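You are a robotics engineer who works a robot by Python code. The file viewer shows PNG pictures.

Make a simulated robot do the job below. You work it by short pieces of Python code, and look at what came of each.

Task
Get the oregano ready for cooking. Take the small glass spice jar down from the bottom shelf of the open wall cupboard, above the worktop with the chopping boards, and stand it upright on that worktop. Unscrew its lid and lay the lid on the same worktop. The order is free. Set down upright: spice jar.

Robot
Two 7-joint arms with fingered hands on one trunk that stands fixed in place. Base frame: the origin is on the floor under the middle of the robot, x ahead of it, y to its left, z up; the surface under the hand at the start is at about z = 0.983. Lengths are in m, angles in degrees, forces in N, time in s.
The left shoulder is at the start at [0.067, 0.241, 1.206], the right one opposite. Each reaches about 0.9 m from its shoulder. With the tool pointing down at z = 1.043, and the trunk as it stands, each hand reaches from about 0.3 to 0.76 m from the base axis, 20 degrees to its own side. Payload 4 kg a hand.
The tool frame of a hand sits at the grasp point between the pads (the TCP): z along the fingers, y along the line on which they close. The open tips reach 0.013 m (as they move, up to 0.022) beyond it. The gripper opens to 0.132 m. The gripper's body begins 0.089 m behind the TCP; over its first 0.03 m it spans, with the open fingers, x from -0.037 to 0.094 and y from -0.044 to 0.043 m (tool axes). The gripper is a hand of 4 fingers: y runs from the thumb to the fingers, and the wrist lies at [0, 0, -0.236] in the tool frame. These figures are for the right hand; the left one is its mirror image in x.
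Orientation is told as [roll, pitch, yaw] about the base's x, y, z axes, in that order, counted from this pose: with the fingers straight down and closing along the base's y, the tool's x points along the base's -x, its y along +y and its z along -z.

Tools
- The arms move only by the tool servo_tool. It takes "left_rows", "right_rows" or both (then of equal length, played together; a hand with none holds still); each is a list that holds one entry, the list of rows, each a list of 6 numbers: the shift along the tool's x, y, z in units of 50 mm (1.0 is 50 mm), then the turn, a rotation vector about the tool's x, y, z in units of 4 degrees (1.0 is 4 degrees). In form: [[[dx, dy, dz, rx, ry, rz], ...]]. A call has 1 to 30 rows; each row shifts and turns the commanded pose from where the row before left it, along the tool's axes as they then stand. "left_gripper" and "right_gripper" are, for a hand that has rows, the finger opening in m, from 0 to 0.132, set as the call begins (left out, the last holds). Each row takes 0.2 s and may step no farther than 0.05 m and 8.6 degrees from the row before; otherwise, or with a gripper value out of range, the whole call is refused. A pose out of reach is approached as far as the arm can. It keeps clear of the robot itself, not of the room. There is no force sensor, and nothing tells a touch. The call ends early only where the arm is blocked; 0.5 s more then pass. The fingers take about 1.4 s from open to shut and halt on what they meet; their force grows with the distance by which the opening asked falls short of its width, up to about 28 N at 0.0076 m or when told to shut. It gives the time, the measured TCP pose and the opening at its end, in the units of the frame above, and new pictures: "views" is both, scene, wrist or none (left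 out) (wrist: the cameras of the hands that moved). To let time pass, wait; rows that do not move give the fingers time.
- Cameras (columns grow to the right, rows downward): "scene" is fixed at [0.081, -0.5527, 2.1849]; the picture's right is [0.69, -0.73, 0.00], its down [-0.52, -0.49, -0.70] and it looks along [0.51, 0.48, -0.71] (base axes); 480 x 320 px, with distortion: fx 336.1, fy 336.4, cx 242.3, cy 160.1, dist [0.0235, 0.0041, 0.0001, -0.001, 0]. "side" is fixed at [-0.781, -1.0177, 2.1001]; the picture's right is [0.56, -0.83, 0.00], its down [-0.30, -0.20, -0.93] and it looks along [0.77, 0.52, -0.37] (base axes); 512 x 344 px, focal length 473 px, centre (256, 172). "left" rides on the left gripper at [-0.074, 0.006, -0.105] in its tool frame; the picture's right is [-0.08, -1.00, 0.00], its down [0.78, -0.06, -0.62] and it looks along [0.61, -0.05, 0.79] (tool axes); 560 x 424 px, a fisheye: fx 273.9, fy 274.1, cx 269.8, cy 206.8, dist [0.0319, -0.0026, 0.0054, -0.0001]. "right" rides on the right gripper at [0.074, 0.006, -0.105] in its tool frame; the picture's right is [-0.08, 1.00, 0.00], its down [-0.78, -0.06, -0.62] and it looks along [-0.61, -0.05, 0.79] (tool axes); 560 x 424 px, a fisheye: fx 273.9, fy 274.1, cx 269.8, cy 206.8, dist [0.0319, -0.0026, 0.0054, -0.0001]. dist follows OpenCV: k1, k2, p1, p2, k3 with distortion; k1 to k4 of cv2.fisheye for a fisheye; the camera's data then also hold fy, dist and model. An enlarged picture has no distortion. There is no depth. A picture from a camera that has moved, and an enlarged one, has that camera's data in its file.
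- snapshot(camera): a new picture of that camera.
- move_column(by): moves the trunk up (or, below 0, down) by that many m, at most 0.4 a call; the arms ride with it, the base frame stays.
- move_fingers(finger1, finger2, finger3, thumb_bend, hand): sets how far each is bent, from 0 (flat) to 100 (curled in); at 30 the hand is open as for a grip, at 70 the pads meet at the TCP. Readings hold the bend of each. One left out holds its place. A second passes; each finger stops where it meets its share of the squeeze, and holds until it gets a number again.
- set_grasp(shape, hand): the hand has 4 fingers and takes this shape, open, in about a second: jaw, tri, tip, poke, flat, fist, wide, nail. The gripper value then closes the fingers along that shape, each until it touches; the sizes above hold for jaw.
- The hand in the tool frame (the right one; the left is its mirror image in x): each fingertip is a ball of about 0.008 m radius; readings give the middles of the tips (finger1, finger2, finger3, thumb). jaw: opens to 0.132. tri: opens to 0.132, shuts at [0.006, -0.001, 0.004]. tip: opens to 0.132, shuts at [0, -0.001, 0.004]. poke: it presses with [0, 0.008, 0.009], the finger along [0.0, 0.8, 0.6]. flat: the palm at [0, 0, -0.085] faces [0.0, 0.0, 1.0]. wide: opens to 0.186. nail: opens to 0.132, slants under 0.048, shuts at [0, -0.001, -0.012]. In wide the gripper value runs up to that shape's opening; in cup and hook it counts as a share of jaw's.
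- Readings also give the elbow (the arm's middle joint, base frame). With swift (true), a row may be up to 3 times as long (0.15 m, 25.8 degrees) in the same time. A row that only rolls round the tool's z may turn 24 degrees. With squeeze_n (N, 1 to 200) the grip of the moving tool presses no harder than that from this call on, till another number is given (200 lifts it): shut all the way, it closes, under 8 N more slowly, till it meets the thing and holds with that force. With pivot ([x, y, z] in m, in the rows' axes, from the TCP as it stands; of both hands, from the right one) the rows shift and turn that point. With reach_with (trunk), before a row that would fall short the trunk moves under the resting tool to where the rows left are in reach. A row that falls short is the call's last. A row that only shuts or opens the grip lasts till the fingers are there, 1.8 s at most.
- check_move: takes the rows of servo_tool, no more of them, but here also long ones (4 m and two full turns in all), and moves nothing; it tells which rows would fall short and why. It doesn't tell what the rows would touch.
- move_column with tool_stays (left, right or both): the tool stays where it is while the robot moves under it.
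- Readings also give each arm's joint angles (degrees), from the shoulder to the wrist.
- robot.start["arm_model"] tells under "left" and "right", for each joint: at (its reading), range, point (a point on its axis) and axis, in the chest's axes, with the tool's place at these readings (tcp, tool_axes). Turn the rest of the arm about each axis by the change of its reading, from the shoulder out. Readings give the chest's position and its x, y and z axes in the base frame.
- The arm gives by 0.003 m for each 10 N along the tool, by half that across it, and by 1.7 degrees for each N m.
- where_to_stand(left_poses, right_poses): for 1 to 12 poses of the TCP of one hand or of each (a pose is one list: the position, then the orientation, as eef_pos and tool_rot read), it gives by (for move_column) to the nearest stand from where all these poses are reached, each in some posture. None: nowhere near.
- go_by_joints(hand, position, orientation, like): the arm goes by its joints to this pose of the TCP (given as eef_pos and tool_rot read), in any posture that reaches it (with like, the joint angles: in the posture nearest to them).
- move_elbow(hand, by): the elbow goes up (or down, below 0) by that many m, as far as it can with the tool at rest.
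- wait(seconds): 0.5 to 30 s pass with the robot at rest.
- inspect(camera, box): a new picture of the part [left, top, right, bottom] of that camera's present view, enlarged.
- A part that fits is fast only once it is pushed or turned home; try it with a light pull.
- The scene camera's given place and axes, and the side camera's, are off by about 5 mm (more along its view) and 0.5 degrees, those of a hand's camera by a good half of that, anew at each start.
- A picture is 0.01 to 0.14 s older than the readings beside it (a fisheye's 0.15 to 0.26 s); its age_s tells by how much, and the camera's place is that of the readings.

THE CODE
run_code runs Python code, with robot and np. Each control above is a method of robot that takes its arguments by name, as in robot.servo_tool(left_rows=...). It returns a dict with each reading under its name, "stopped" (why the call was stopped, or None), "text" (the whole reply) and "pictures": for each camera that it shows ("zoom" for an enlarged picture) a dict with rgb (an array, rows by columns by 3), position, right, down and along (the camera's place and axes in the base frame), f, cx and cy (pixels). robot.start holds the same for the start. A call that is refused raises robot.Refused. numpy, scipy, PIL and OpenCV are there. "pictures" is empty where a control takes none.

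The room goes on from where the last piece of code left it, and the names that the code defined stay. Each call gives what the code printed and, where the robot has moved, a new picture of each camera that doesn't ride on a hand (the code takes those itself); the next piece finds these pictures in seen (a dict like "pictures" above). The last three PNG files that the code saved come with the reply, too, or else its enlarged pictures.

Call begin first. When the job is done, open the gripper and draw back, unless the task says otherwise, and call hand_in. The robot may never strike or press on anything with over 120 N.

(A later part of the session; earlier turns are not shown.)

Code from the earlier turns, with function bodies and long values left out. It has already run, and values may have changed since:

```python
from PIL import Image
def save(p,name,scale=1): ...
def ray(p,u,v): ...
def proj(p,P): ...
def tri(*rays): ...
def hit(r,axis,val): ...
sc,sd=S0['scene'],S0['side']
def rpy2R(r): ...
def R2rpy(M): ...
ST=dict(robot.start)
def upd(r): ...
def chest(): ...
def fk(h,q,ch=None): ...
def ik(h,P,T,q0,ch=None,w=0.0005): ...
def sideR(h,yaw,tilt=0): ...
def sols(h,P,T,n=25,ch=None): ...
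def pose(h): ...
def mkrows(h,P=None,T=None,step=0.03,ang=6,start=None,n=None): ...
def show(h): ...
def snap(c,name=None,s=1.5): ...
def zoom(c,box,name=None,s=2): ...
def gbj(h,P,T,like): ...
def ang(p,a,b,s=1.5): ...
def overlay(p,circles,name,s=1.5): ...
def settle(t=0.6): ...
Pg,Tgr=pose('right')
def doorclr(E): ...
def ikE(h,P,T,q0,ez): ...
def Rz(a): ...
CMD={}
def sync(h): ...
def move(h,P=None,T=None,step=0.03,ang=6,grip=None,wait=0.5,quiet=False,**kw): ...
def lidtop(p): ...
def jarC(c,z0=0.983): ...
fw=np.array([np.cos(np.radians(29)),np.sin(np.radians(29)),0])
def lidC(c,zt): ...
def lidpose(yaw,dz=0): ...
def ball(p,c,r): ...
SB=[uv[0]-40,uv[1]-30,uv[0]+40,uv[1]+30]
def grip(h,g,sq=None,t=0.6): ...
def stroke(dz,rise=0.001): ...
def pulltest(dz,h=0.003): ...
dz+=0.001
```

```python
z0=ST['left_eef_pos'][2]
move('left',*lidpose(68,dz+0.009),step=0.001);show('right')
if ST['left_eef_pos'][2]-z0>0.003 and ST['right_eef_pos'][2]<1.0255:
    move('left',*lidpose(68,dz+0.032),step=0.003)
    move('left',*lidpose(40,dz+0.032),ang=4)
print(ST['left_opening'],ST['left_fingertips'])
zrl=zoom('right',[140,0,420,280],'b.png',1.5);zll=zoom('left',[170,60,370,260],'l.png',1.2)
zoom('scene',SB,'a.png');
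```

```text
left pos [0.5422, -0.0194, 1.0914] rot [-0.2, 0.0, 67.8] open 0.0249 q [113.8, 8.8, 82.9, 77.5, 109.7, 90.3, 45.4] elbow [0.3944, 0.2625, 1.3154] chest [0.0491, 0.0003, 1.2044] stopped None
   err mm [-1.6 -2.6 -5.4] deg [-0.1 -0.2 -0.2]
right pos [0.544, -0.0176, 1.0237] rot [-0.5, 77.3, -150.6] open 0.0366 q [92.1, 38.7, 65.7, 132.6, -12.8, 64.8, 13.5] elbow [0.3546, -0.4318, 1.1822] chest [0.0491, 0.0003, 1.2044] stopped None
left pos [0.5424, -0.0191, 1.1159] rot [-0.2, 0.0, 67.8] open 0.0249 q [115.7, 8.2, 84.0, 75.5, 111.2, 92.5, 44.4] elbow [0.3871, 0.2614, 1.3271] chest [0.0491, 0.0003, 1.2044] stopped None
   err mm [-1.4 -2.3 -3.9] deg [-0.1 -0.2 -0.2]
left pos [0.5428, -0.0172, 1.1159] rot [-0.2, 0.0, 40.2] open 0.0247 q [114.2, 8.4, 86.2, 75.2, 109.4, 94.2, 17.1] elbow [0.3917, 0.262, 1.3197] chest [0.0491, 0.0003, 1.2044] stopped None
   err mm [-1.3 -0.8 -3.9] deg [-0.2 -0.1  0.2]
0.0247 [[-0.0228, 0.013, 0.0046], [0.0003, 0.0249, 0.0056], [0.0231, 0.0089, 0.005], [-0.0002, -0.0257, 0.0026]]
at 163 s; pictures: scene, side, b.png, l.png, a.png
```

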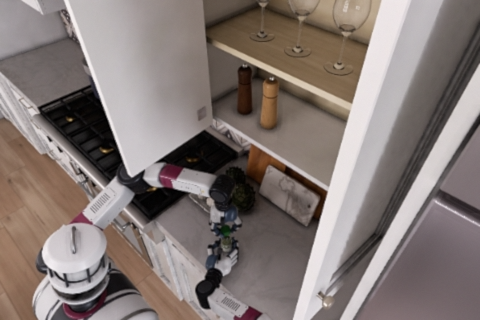

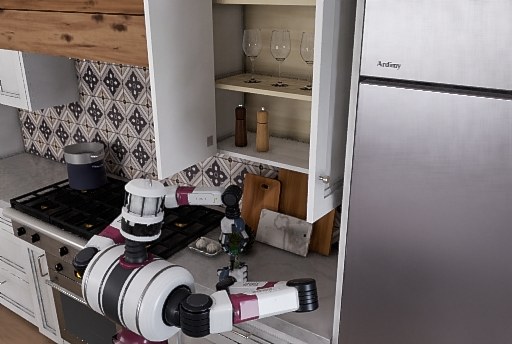

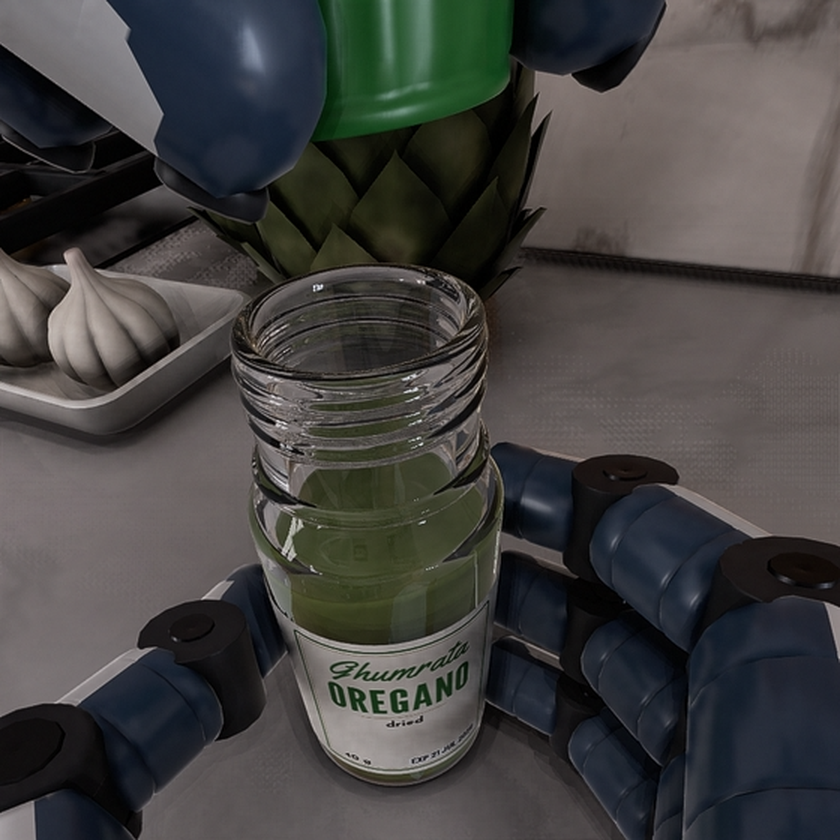

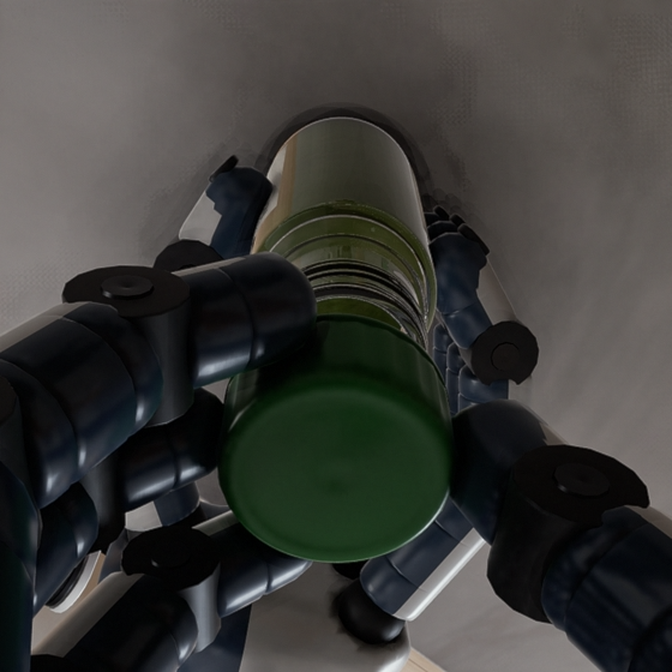

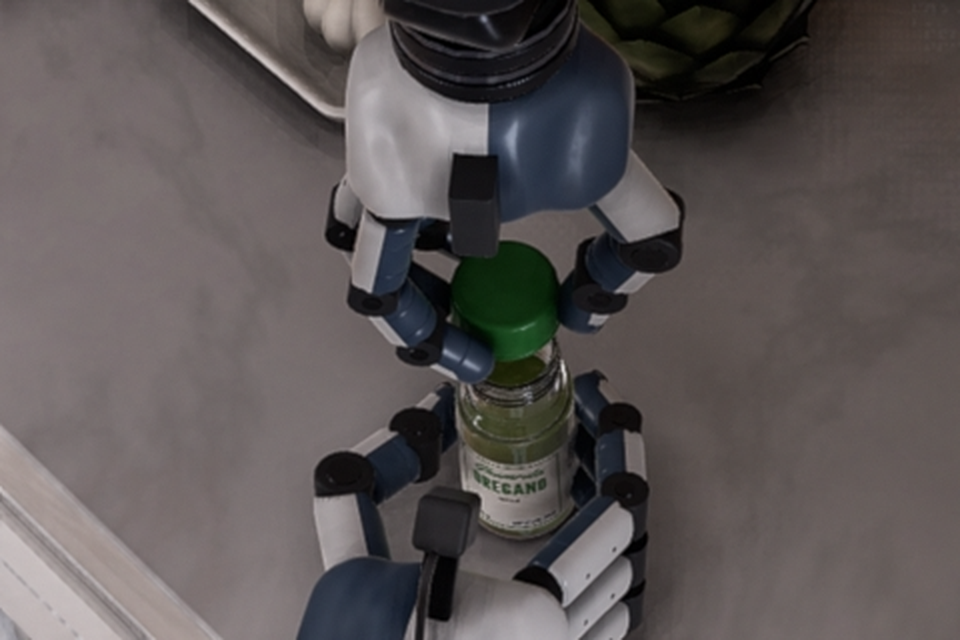

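```python
sync('left')
TL=rpy2R([0,0,35])
move('left',[0.53,0.07,1.116],TL,step=0.015,quiet=True,wait=0)
move('left',[0.522,0.135,1.095],TL,step=0.015)
move('left',[0.522,0.135,1.012],TL,step=0.012)
print(ST['left_opening'])
snap('left','l.png');snap('right','r.png')
uv=proj(sd,[[0.522,0.135,1.0]])[0];print(uv)
uv=proj(sc,[[0.53,0.08,1.02]])[0];SB2=[uv[0]-55,uv[1]-40,uv[0]+55,uv[1]+40];zoom('scene',SB2,'b.png');
```

```text
left pos [0.5222, 0.1345, 1.0962] rot [0.5, -0.1, 34.8] open 0.0236 q [114.4, 32.9, 85.0, 96.7, 107.3, 94.4, 8.5] elbow [0.356, 0.4013, 1.3018] chest [0.0491, 0.0001, 1.2002] stopped None
   err mm [ 0.2 -0.5  1.2] deg [ 0.5  0.2 -0.2]
left pos [0.521, 0.1343, 1.012] rot [-0.1, -0.1, 34.9] open 0.0237 q [106.8, 34.1, 79.8, 100.9, 99.9, 85.3, 10.3] elbow [0.3619, 0.4093, 1.2704] chest [0.0478, 0.0006, 1.2086] stopped None
   err mm [-1.  -0.7  0. ] deg [-0.  -0.1 -0.1]
0.0237
[201.632  264.3226]
at 169 s; pictures: scene, side, l.png, r.png, b.png
```

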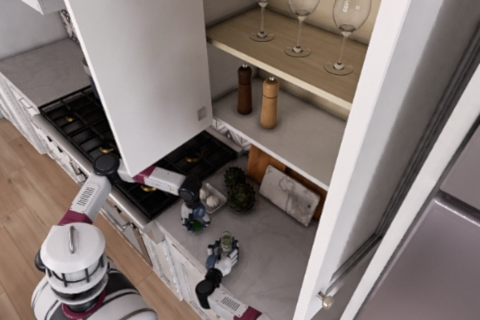

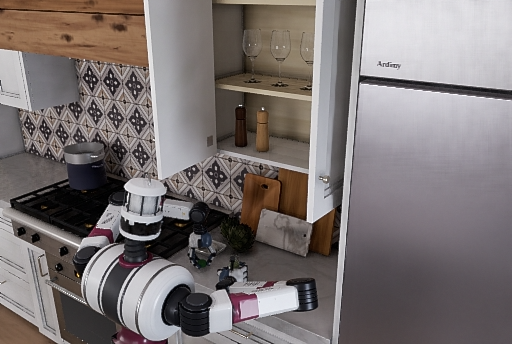

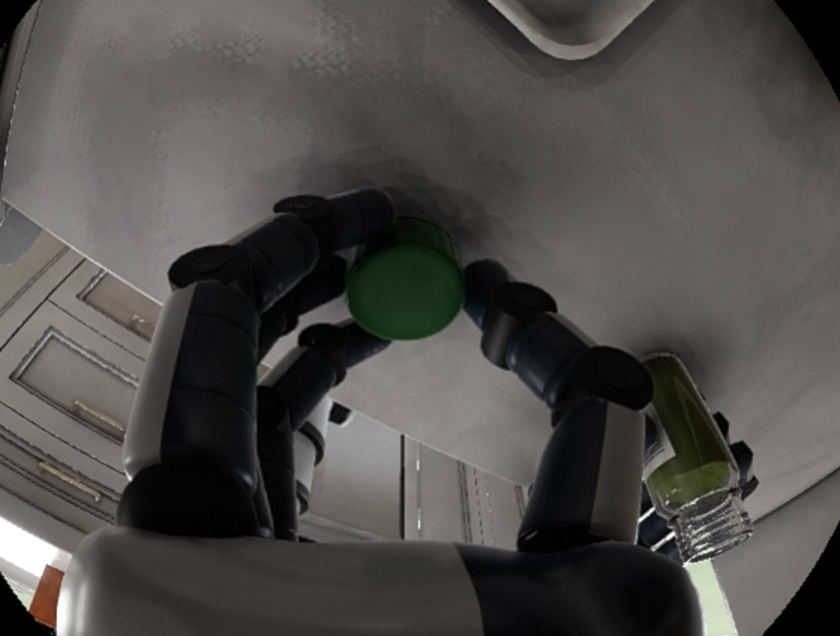

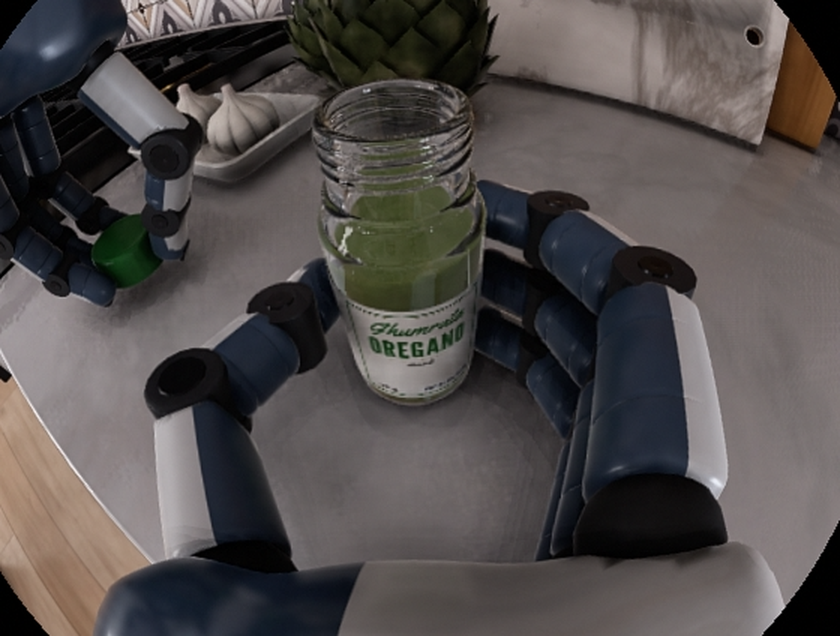

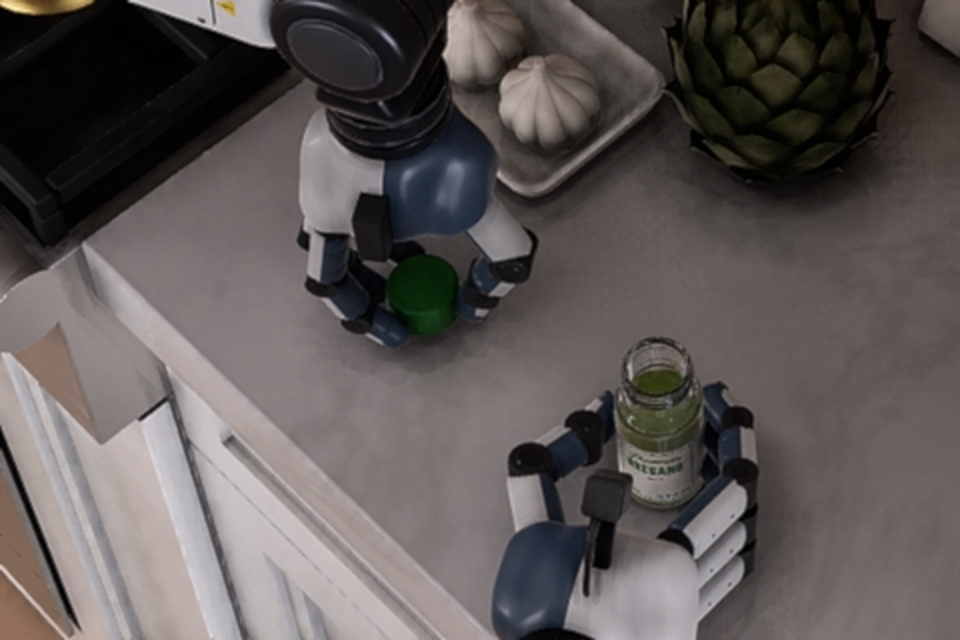

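```python
for z in(1.003,1.000,0.998,0.9965,0.995):
    move('left',[0.522,0.135,z],step=0.004,quiet=True)
    print(z,ST['left_eef_pos'],ST['left_tool_rot'],ST['left_fingertips'])
    if ST['left_eef_pos'][2]-z>0.0018:break
zoom('right',[20,110,160,250],'r.png',1.5);zoom('left',[170,80,370,260],'l.png',1.2);
```

```text
1.003 [0.521, 0.1344, 1.0027] [-0.1, -0.1, 34.9] [[-0.0228, 0.0117, 0.0052], [0.0003, 0.0249, 0.0056], [0.0231, 0.0089, 0.005], [0.0006, -0.0255, 0.0037]]
1.0 [0.5227, 0.1346, 1.0003] [-0.1, -0.1, 34.9] [[-0.0228, 0.0117, 0.0052], [0.0003, 0.0249, 0.0056], [0.0231, 0.0089, 0.005], [0.0006, -0.0255, 0.0037]]
0.998 [0.5225, 0.1344, 0.9985] [0.0, -0.1, 34.9] [[-0.0228, 0.0117, 0.0052], [0.0003, 0.0249, 0.0056], [0.0231, 0.0089, 0.005], [0.0006, -0.0255, 0.0037]]
0.9965 [0.521, 0.1336, 0.9982] [-0.1, -0.1, 34.9] [[-0.0228, 0.0117, 0.0052], [0.0003, 0.0249, 0.0056], [0.0231, 0.0089, 0.005], [0.0006, -0.0255, 0.0037]]
0.995 [0.521, 0.1336, 0.9977] [-0.1, -0.1, 34.9] [[-0.0228, 0.0117, 0.0052], [0.0003, 0.0249, 0.0056], [0.0231, 0.0089, 0.005], [0.0001, -0.0263, 0.0029]]
at 175 s; pictures: scene, side, r.png, l.png
```

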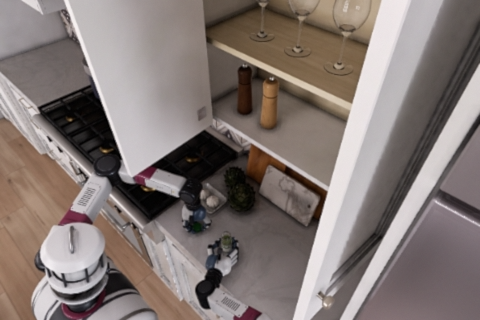

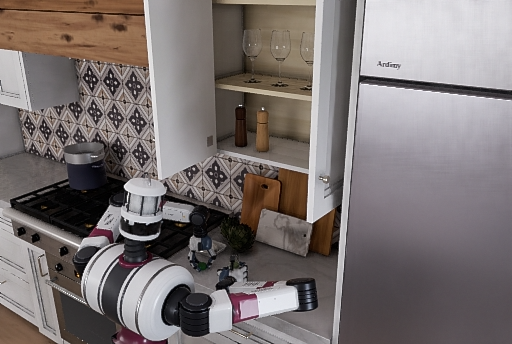

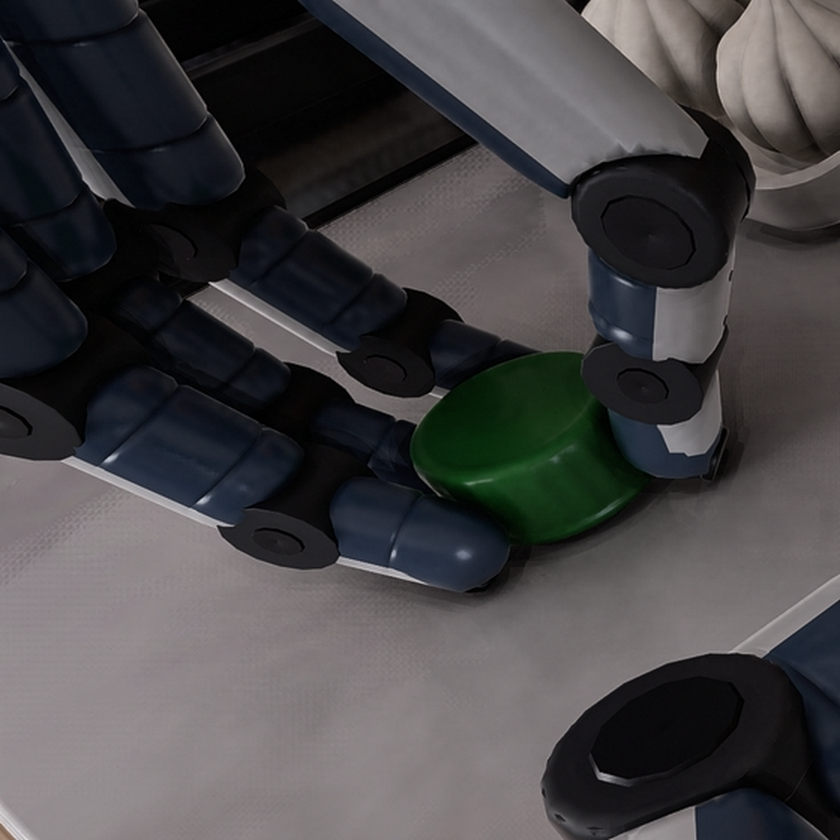

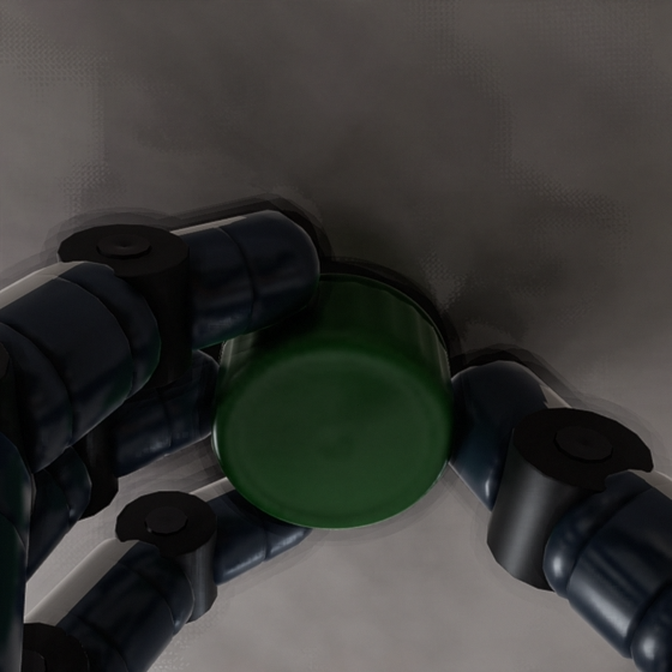

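```python
move('left',[0.522,0.135,0.998],quiet=True)
grip('left',0.058)
move('left',[0.522,0.135,1.03],step=0.006,quiet=True)
move('left',[0.50,0.17,1.09],step=0.02)
zoom('right',[20,110,160,250],'r.png',1.2);zoom('scene',SB2,'b.png');show('right')
```

```text
left open 0.0586 [[-0.0224, 0.0369, 0.0053], [0.0005, 0.0378, 0.0051], [0.0231, 0.0369, 0.0054], [0.0004, -0.0391, 0.0042]]
left pos [0.5006, 0.1682, 1.0904] rot [-0.1, -0.2, 34.9] open 0.0586 q [115.4, 39.9, 83.4, 104.0, 107.3, 93.0, 8.3] elbow [0.3355, 0.439, 1.3015] chest [0.0491, -0.0001, 1.2052] stopped None
   err mm [ 0.6 -1.8  0.4] deg [ 0.  -0.2 -0.1]
right pos [0.5461, -0.019, 1.0235] rot [-0.5, 77.2, -150.7] open 0.0365 q [92.4, 38.7, 65.6, 132.6, -12.7, 64.9, 13.7] elbow [0.3539, -0.4343, 1.1814] chest [0.0491, -0.0001, 1.2052] stopped None
at 182 s; pictures: scene, side, r.png, b.png
```

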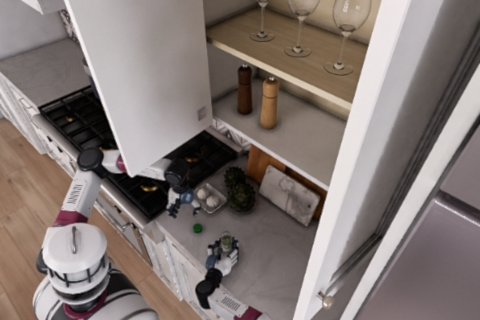

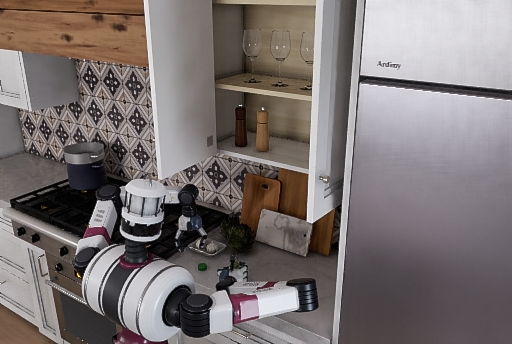

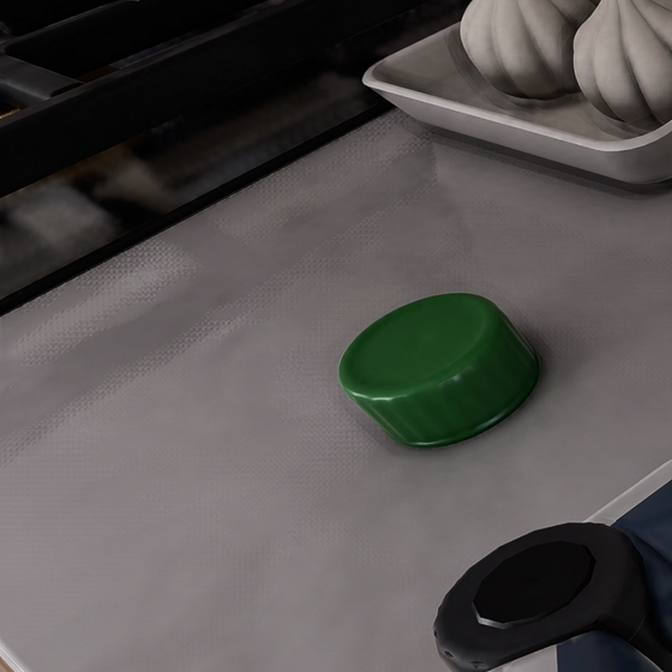

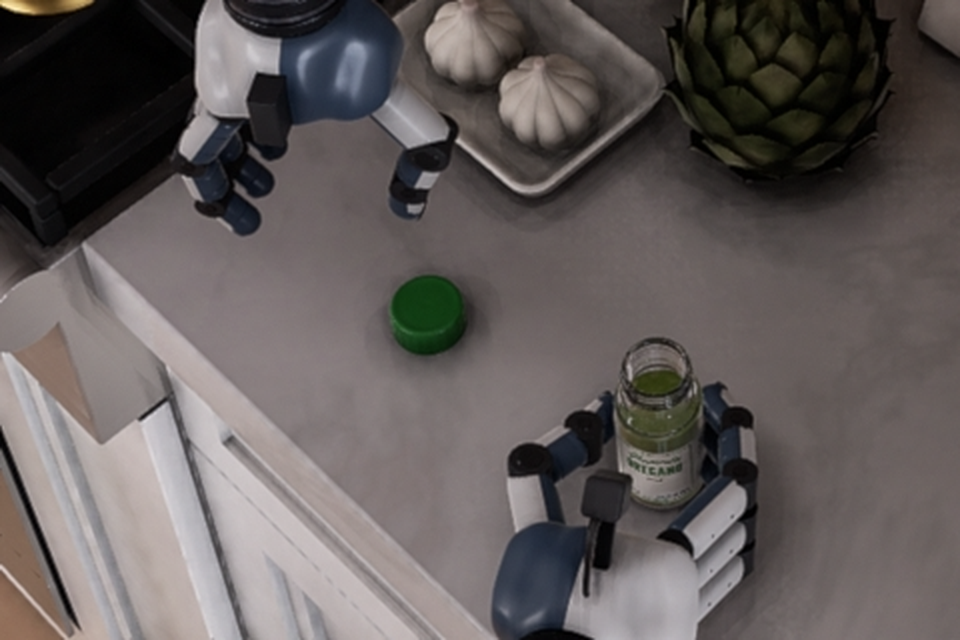

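```python
grip('right',0,4)
grip('right',0.055);grip('right',0.11)
sync('right');P,T=CMD['right']
snap('right','r0.png')
move('right',P-0.015*fw+[0,0,0.03],step=0.008)
move('right',P-0.015*fw+[0,0,0.135],step=0.015)
snap('right','r.png');zoom('scene',SB2,'b.png');
```

```text
right open 0.0372 [[0.0229, 0.0238, 0.0051], [0.0007, 0.0259, 0.0053], [-0.0229, 0.0252, 0.0043], [0.0, -0.0296, 0.0031]]
right open 0.0538 [[0.0225, 0.0348, 0.005], [-0.0003, 0.0353, 0.005], [-0.0235, 0.0343, 0.0049], [-0.0003, -0.0372, 0.0038]]
right open 0.1076 [[0.023, 0.0627, 0.0059], [0.0004, 0.0629, 0.0051], [-0.0238, 0.0629, 0.0054], [-0.0004, -0.0638, 0.0034]]
right pos [0.5324, -0.026, 1.0538] rot [-0.8, 77.2, -151.0] open 0.1076 q [96.5, 40.8, 66.6, 137.5, -8.1, 66.3, 12.2] elbow [0.3442, -0.4467, 1.2002] chest [0.0494, -0.0001, 1.2052] stopped None
   err mm [-0.7  0.4  0.6] deg [ 0.  -0.  -0.1]
right pos [0.5295, -0.0271, 1.1589] rot [-0.8, 77.2, -151.0] open 0.1076 q [112.7, 42.6, 73.0, 140.8, 13.5, 63.9, 8.6] elbow [0.3296, -0.4495, 1.2811] chest [0.0495, -0.0001, 1.2052] stopped None
   err mm [-3.6 -0.7  0.7] deg [ 0.  -0.  -0.1]
at 191 s; pictures: scene, side, r0.png, r.png, b.png
```

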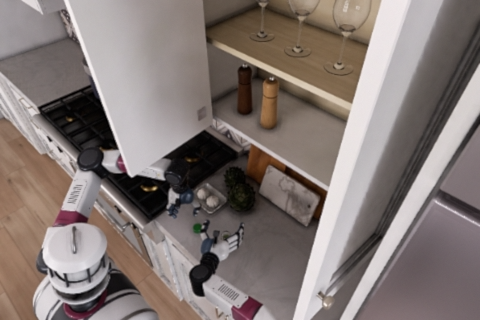

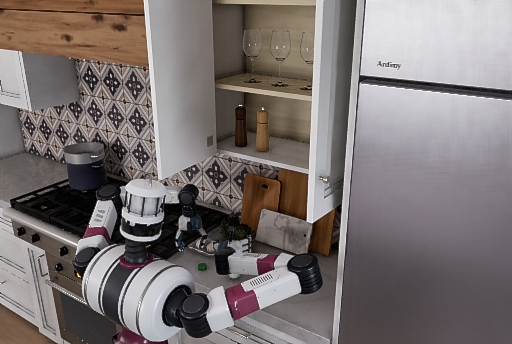

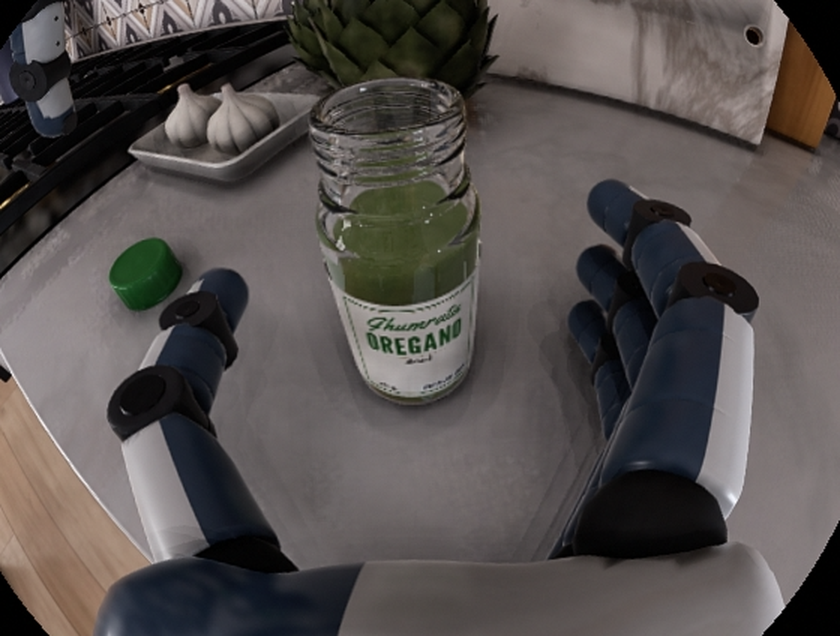

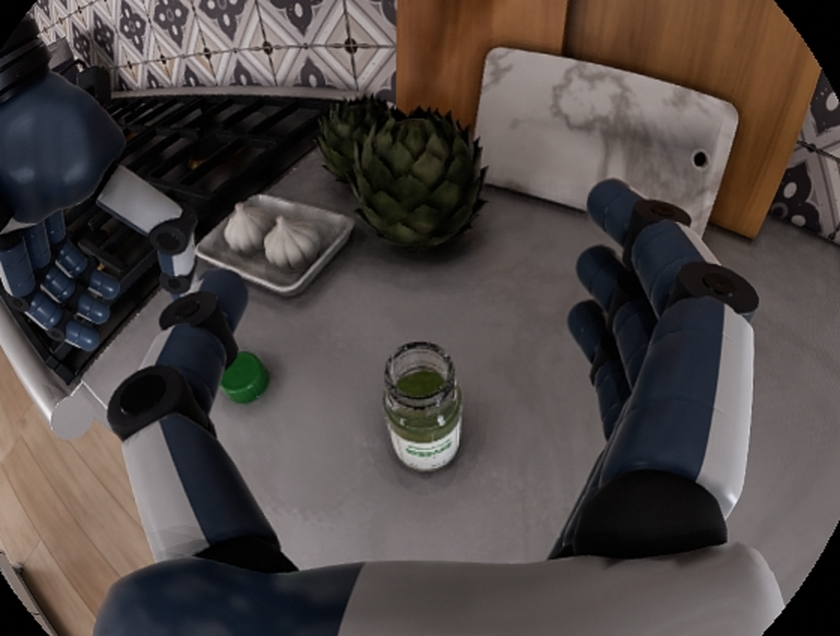

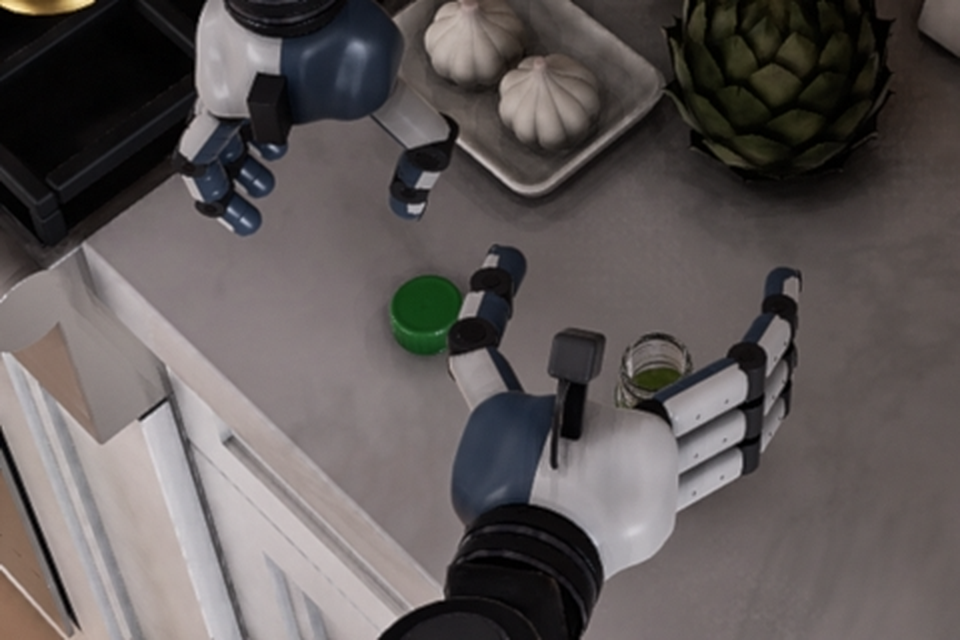

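```python
move('right',[0.57,-0.19,1.20],Rz(10)@Tgr,step=0.02,ang=4,grip=0.132)
move('left',[0.42,0.30,1.13],step=0.02,grip=0.132)
settle(2)
uv=proj(sc,[[0.54,0.05,1.02]])[0];zoom('scene',[uv[0]-45,uv[1]-32,uv[0]+45,uv[1]+32],'b.png')
snap('right','r.png')
e=snap('scene');Image.fromarray(np.hstack([sc['rgb'],e['rgb']])).resize((1632,544),Image.LANCZOS).save('cmp.png')
```

```text
right pos [0.5686, -0.1888, 1.2018] rot [-1.0, 76.8, -171.2] open 0.1321 q [119.4, 61.4, 71.7, 141.0, 22.8, 66.4, 1.5] elbow [0.241, -0.5277, 1.2859] chest [0.045, -0.0001, 1.2112] stopped None
   err mm [-1.4  1.2  1.8] deg [-0.   0.1 -0.1]
left pos [0.4201, 0.2993, 1.1295] rot [-0.1, -0.2, 34.9] open 0.1317 q [122.2, 64.3, 85.9, 118.2, 111.0, 102.8, 0.7] elbow [0.2244, 0.5361, 1.2845] chest [0.0486, -0.0002, 1.2066] stopped None
   err mm [ 0.1 -0.7 -0.5] deg [ 0.  -0.2 -0.1]
at 198 s; pictures: scene, side, b.png, r.png, cmp.png
```

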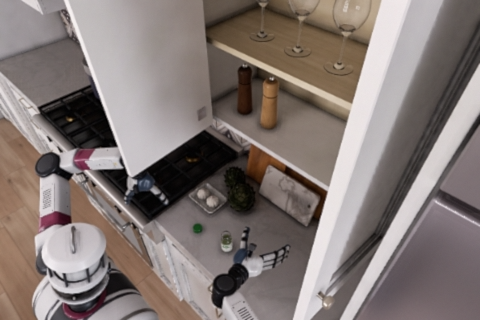

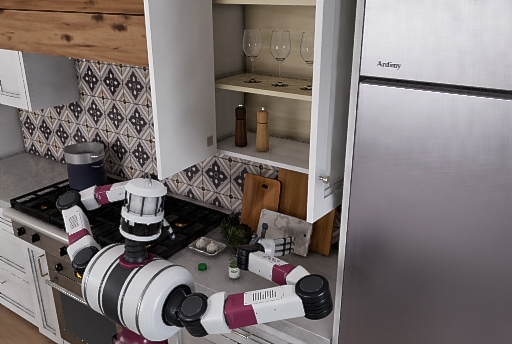

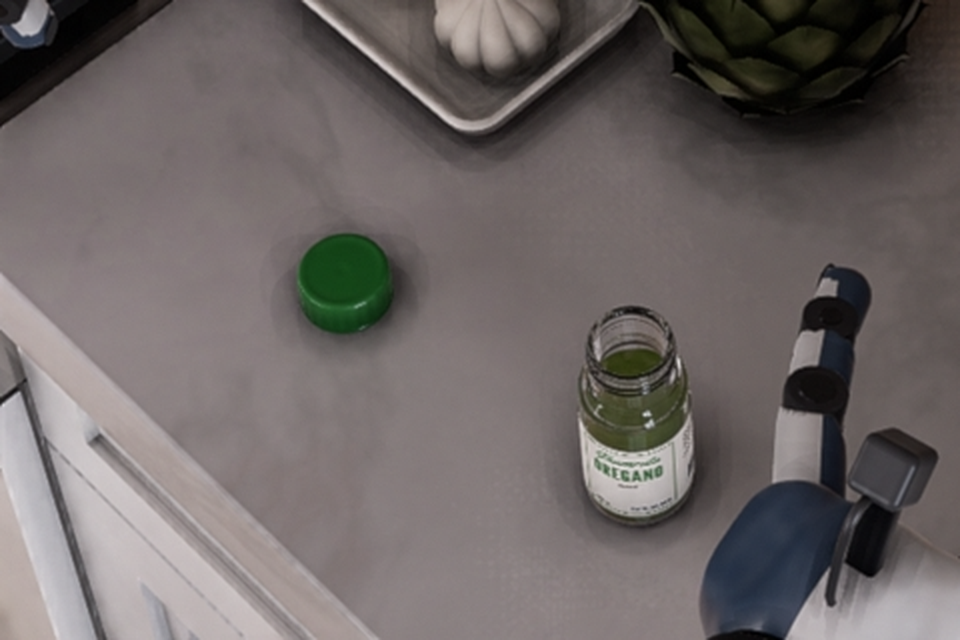

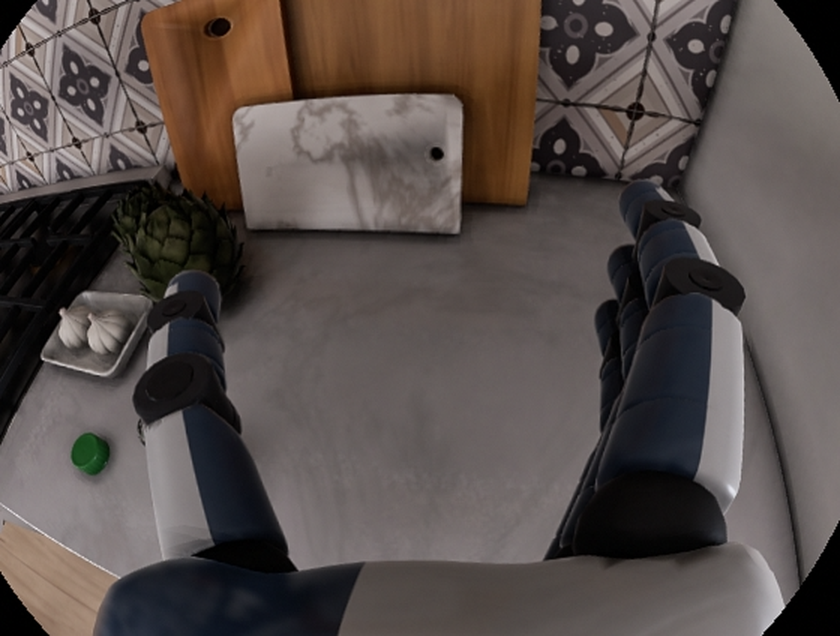

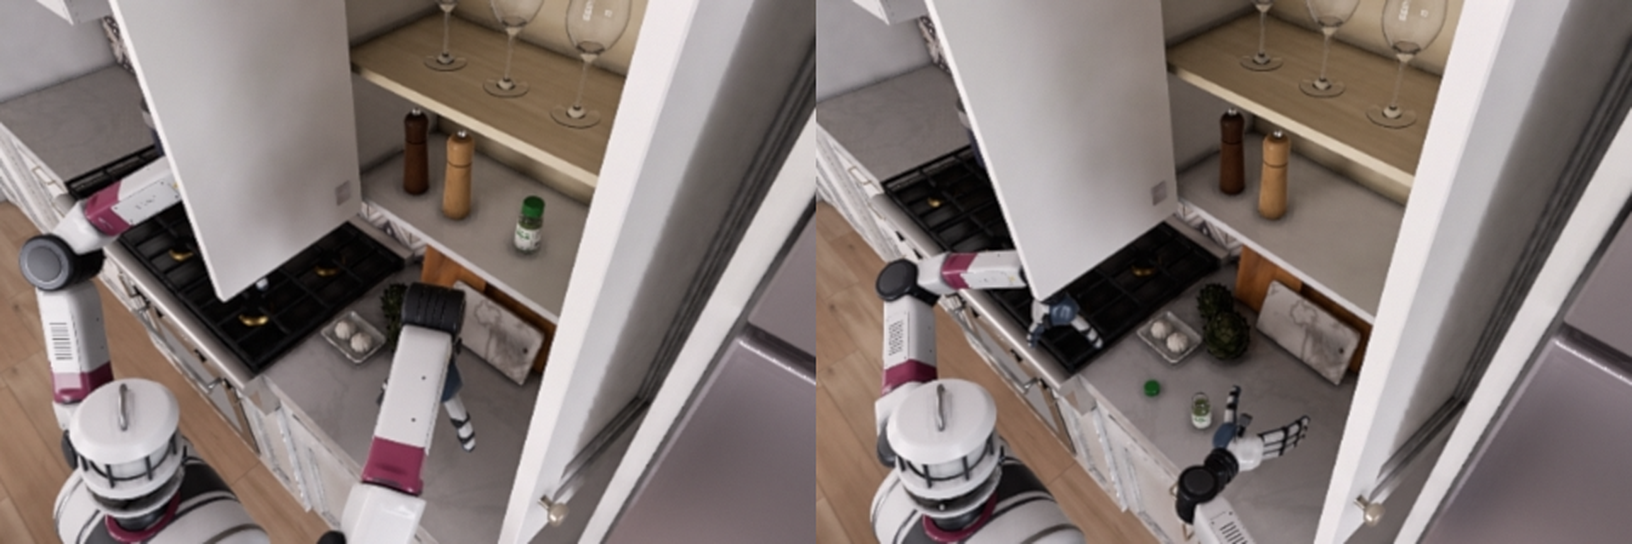

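Request:
hand_in()

```text
Handed in.
```

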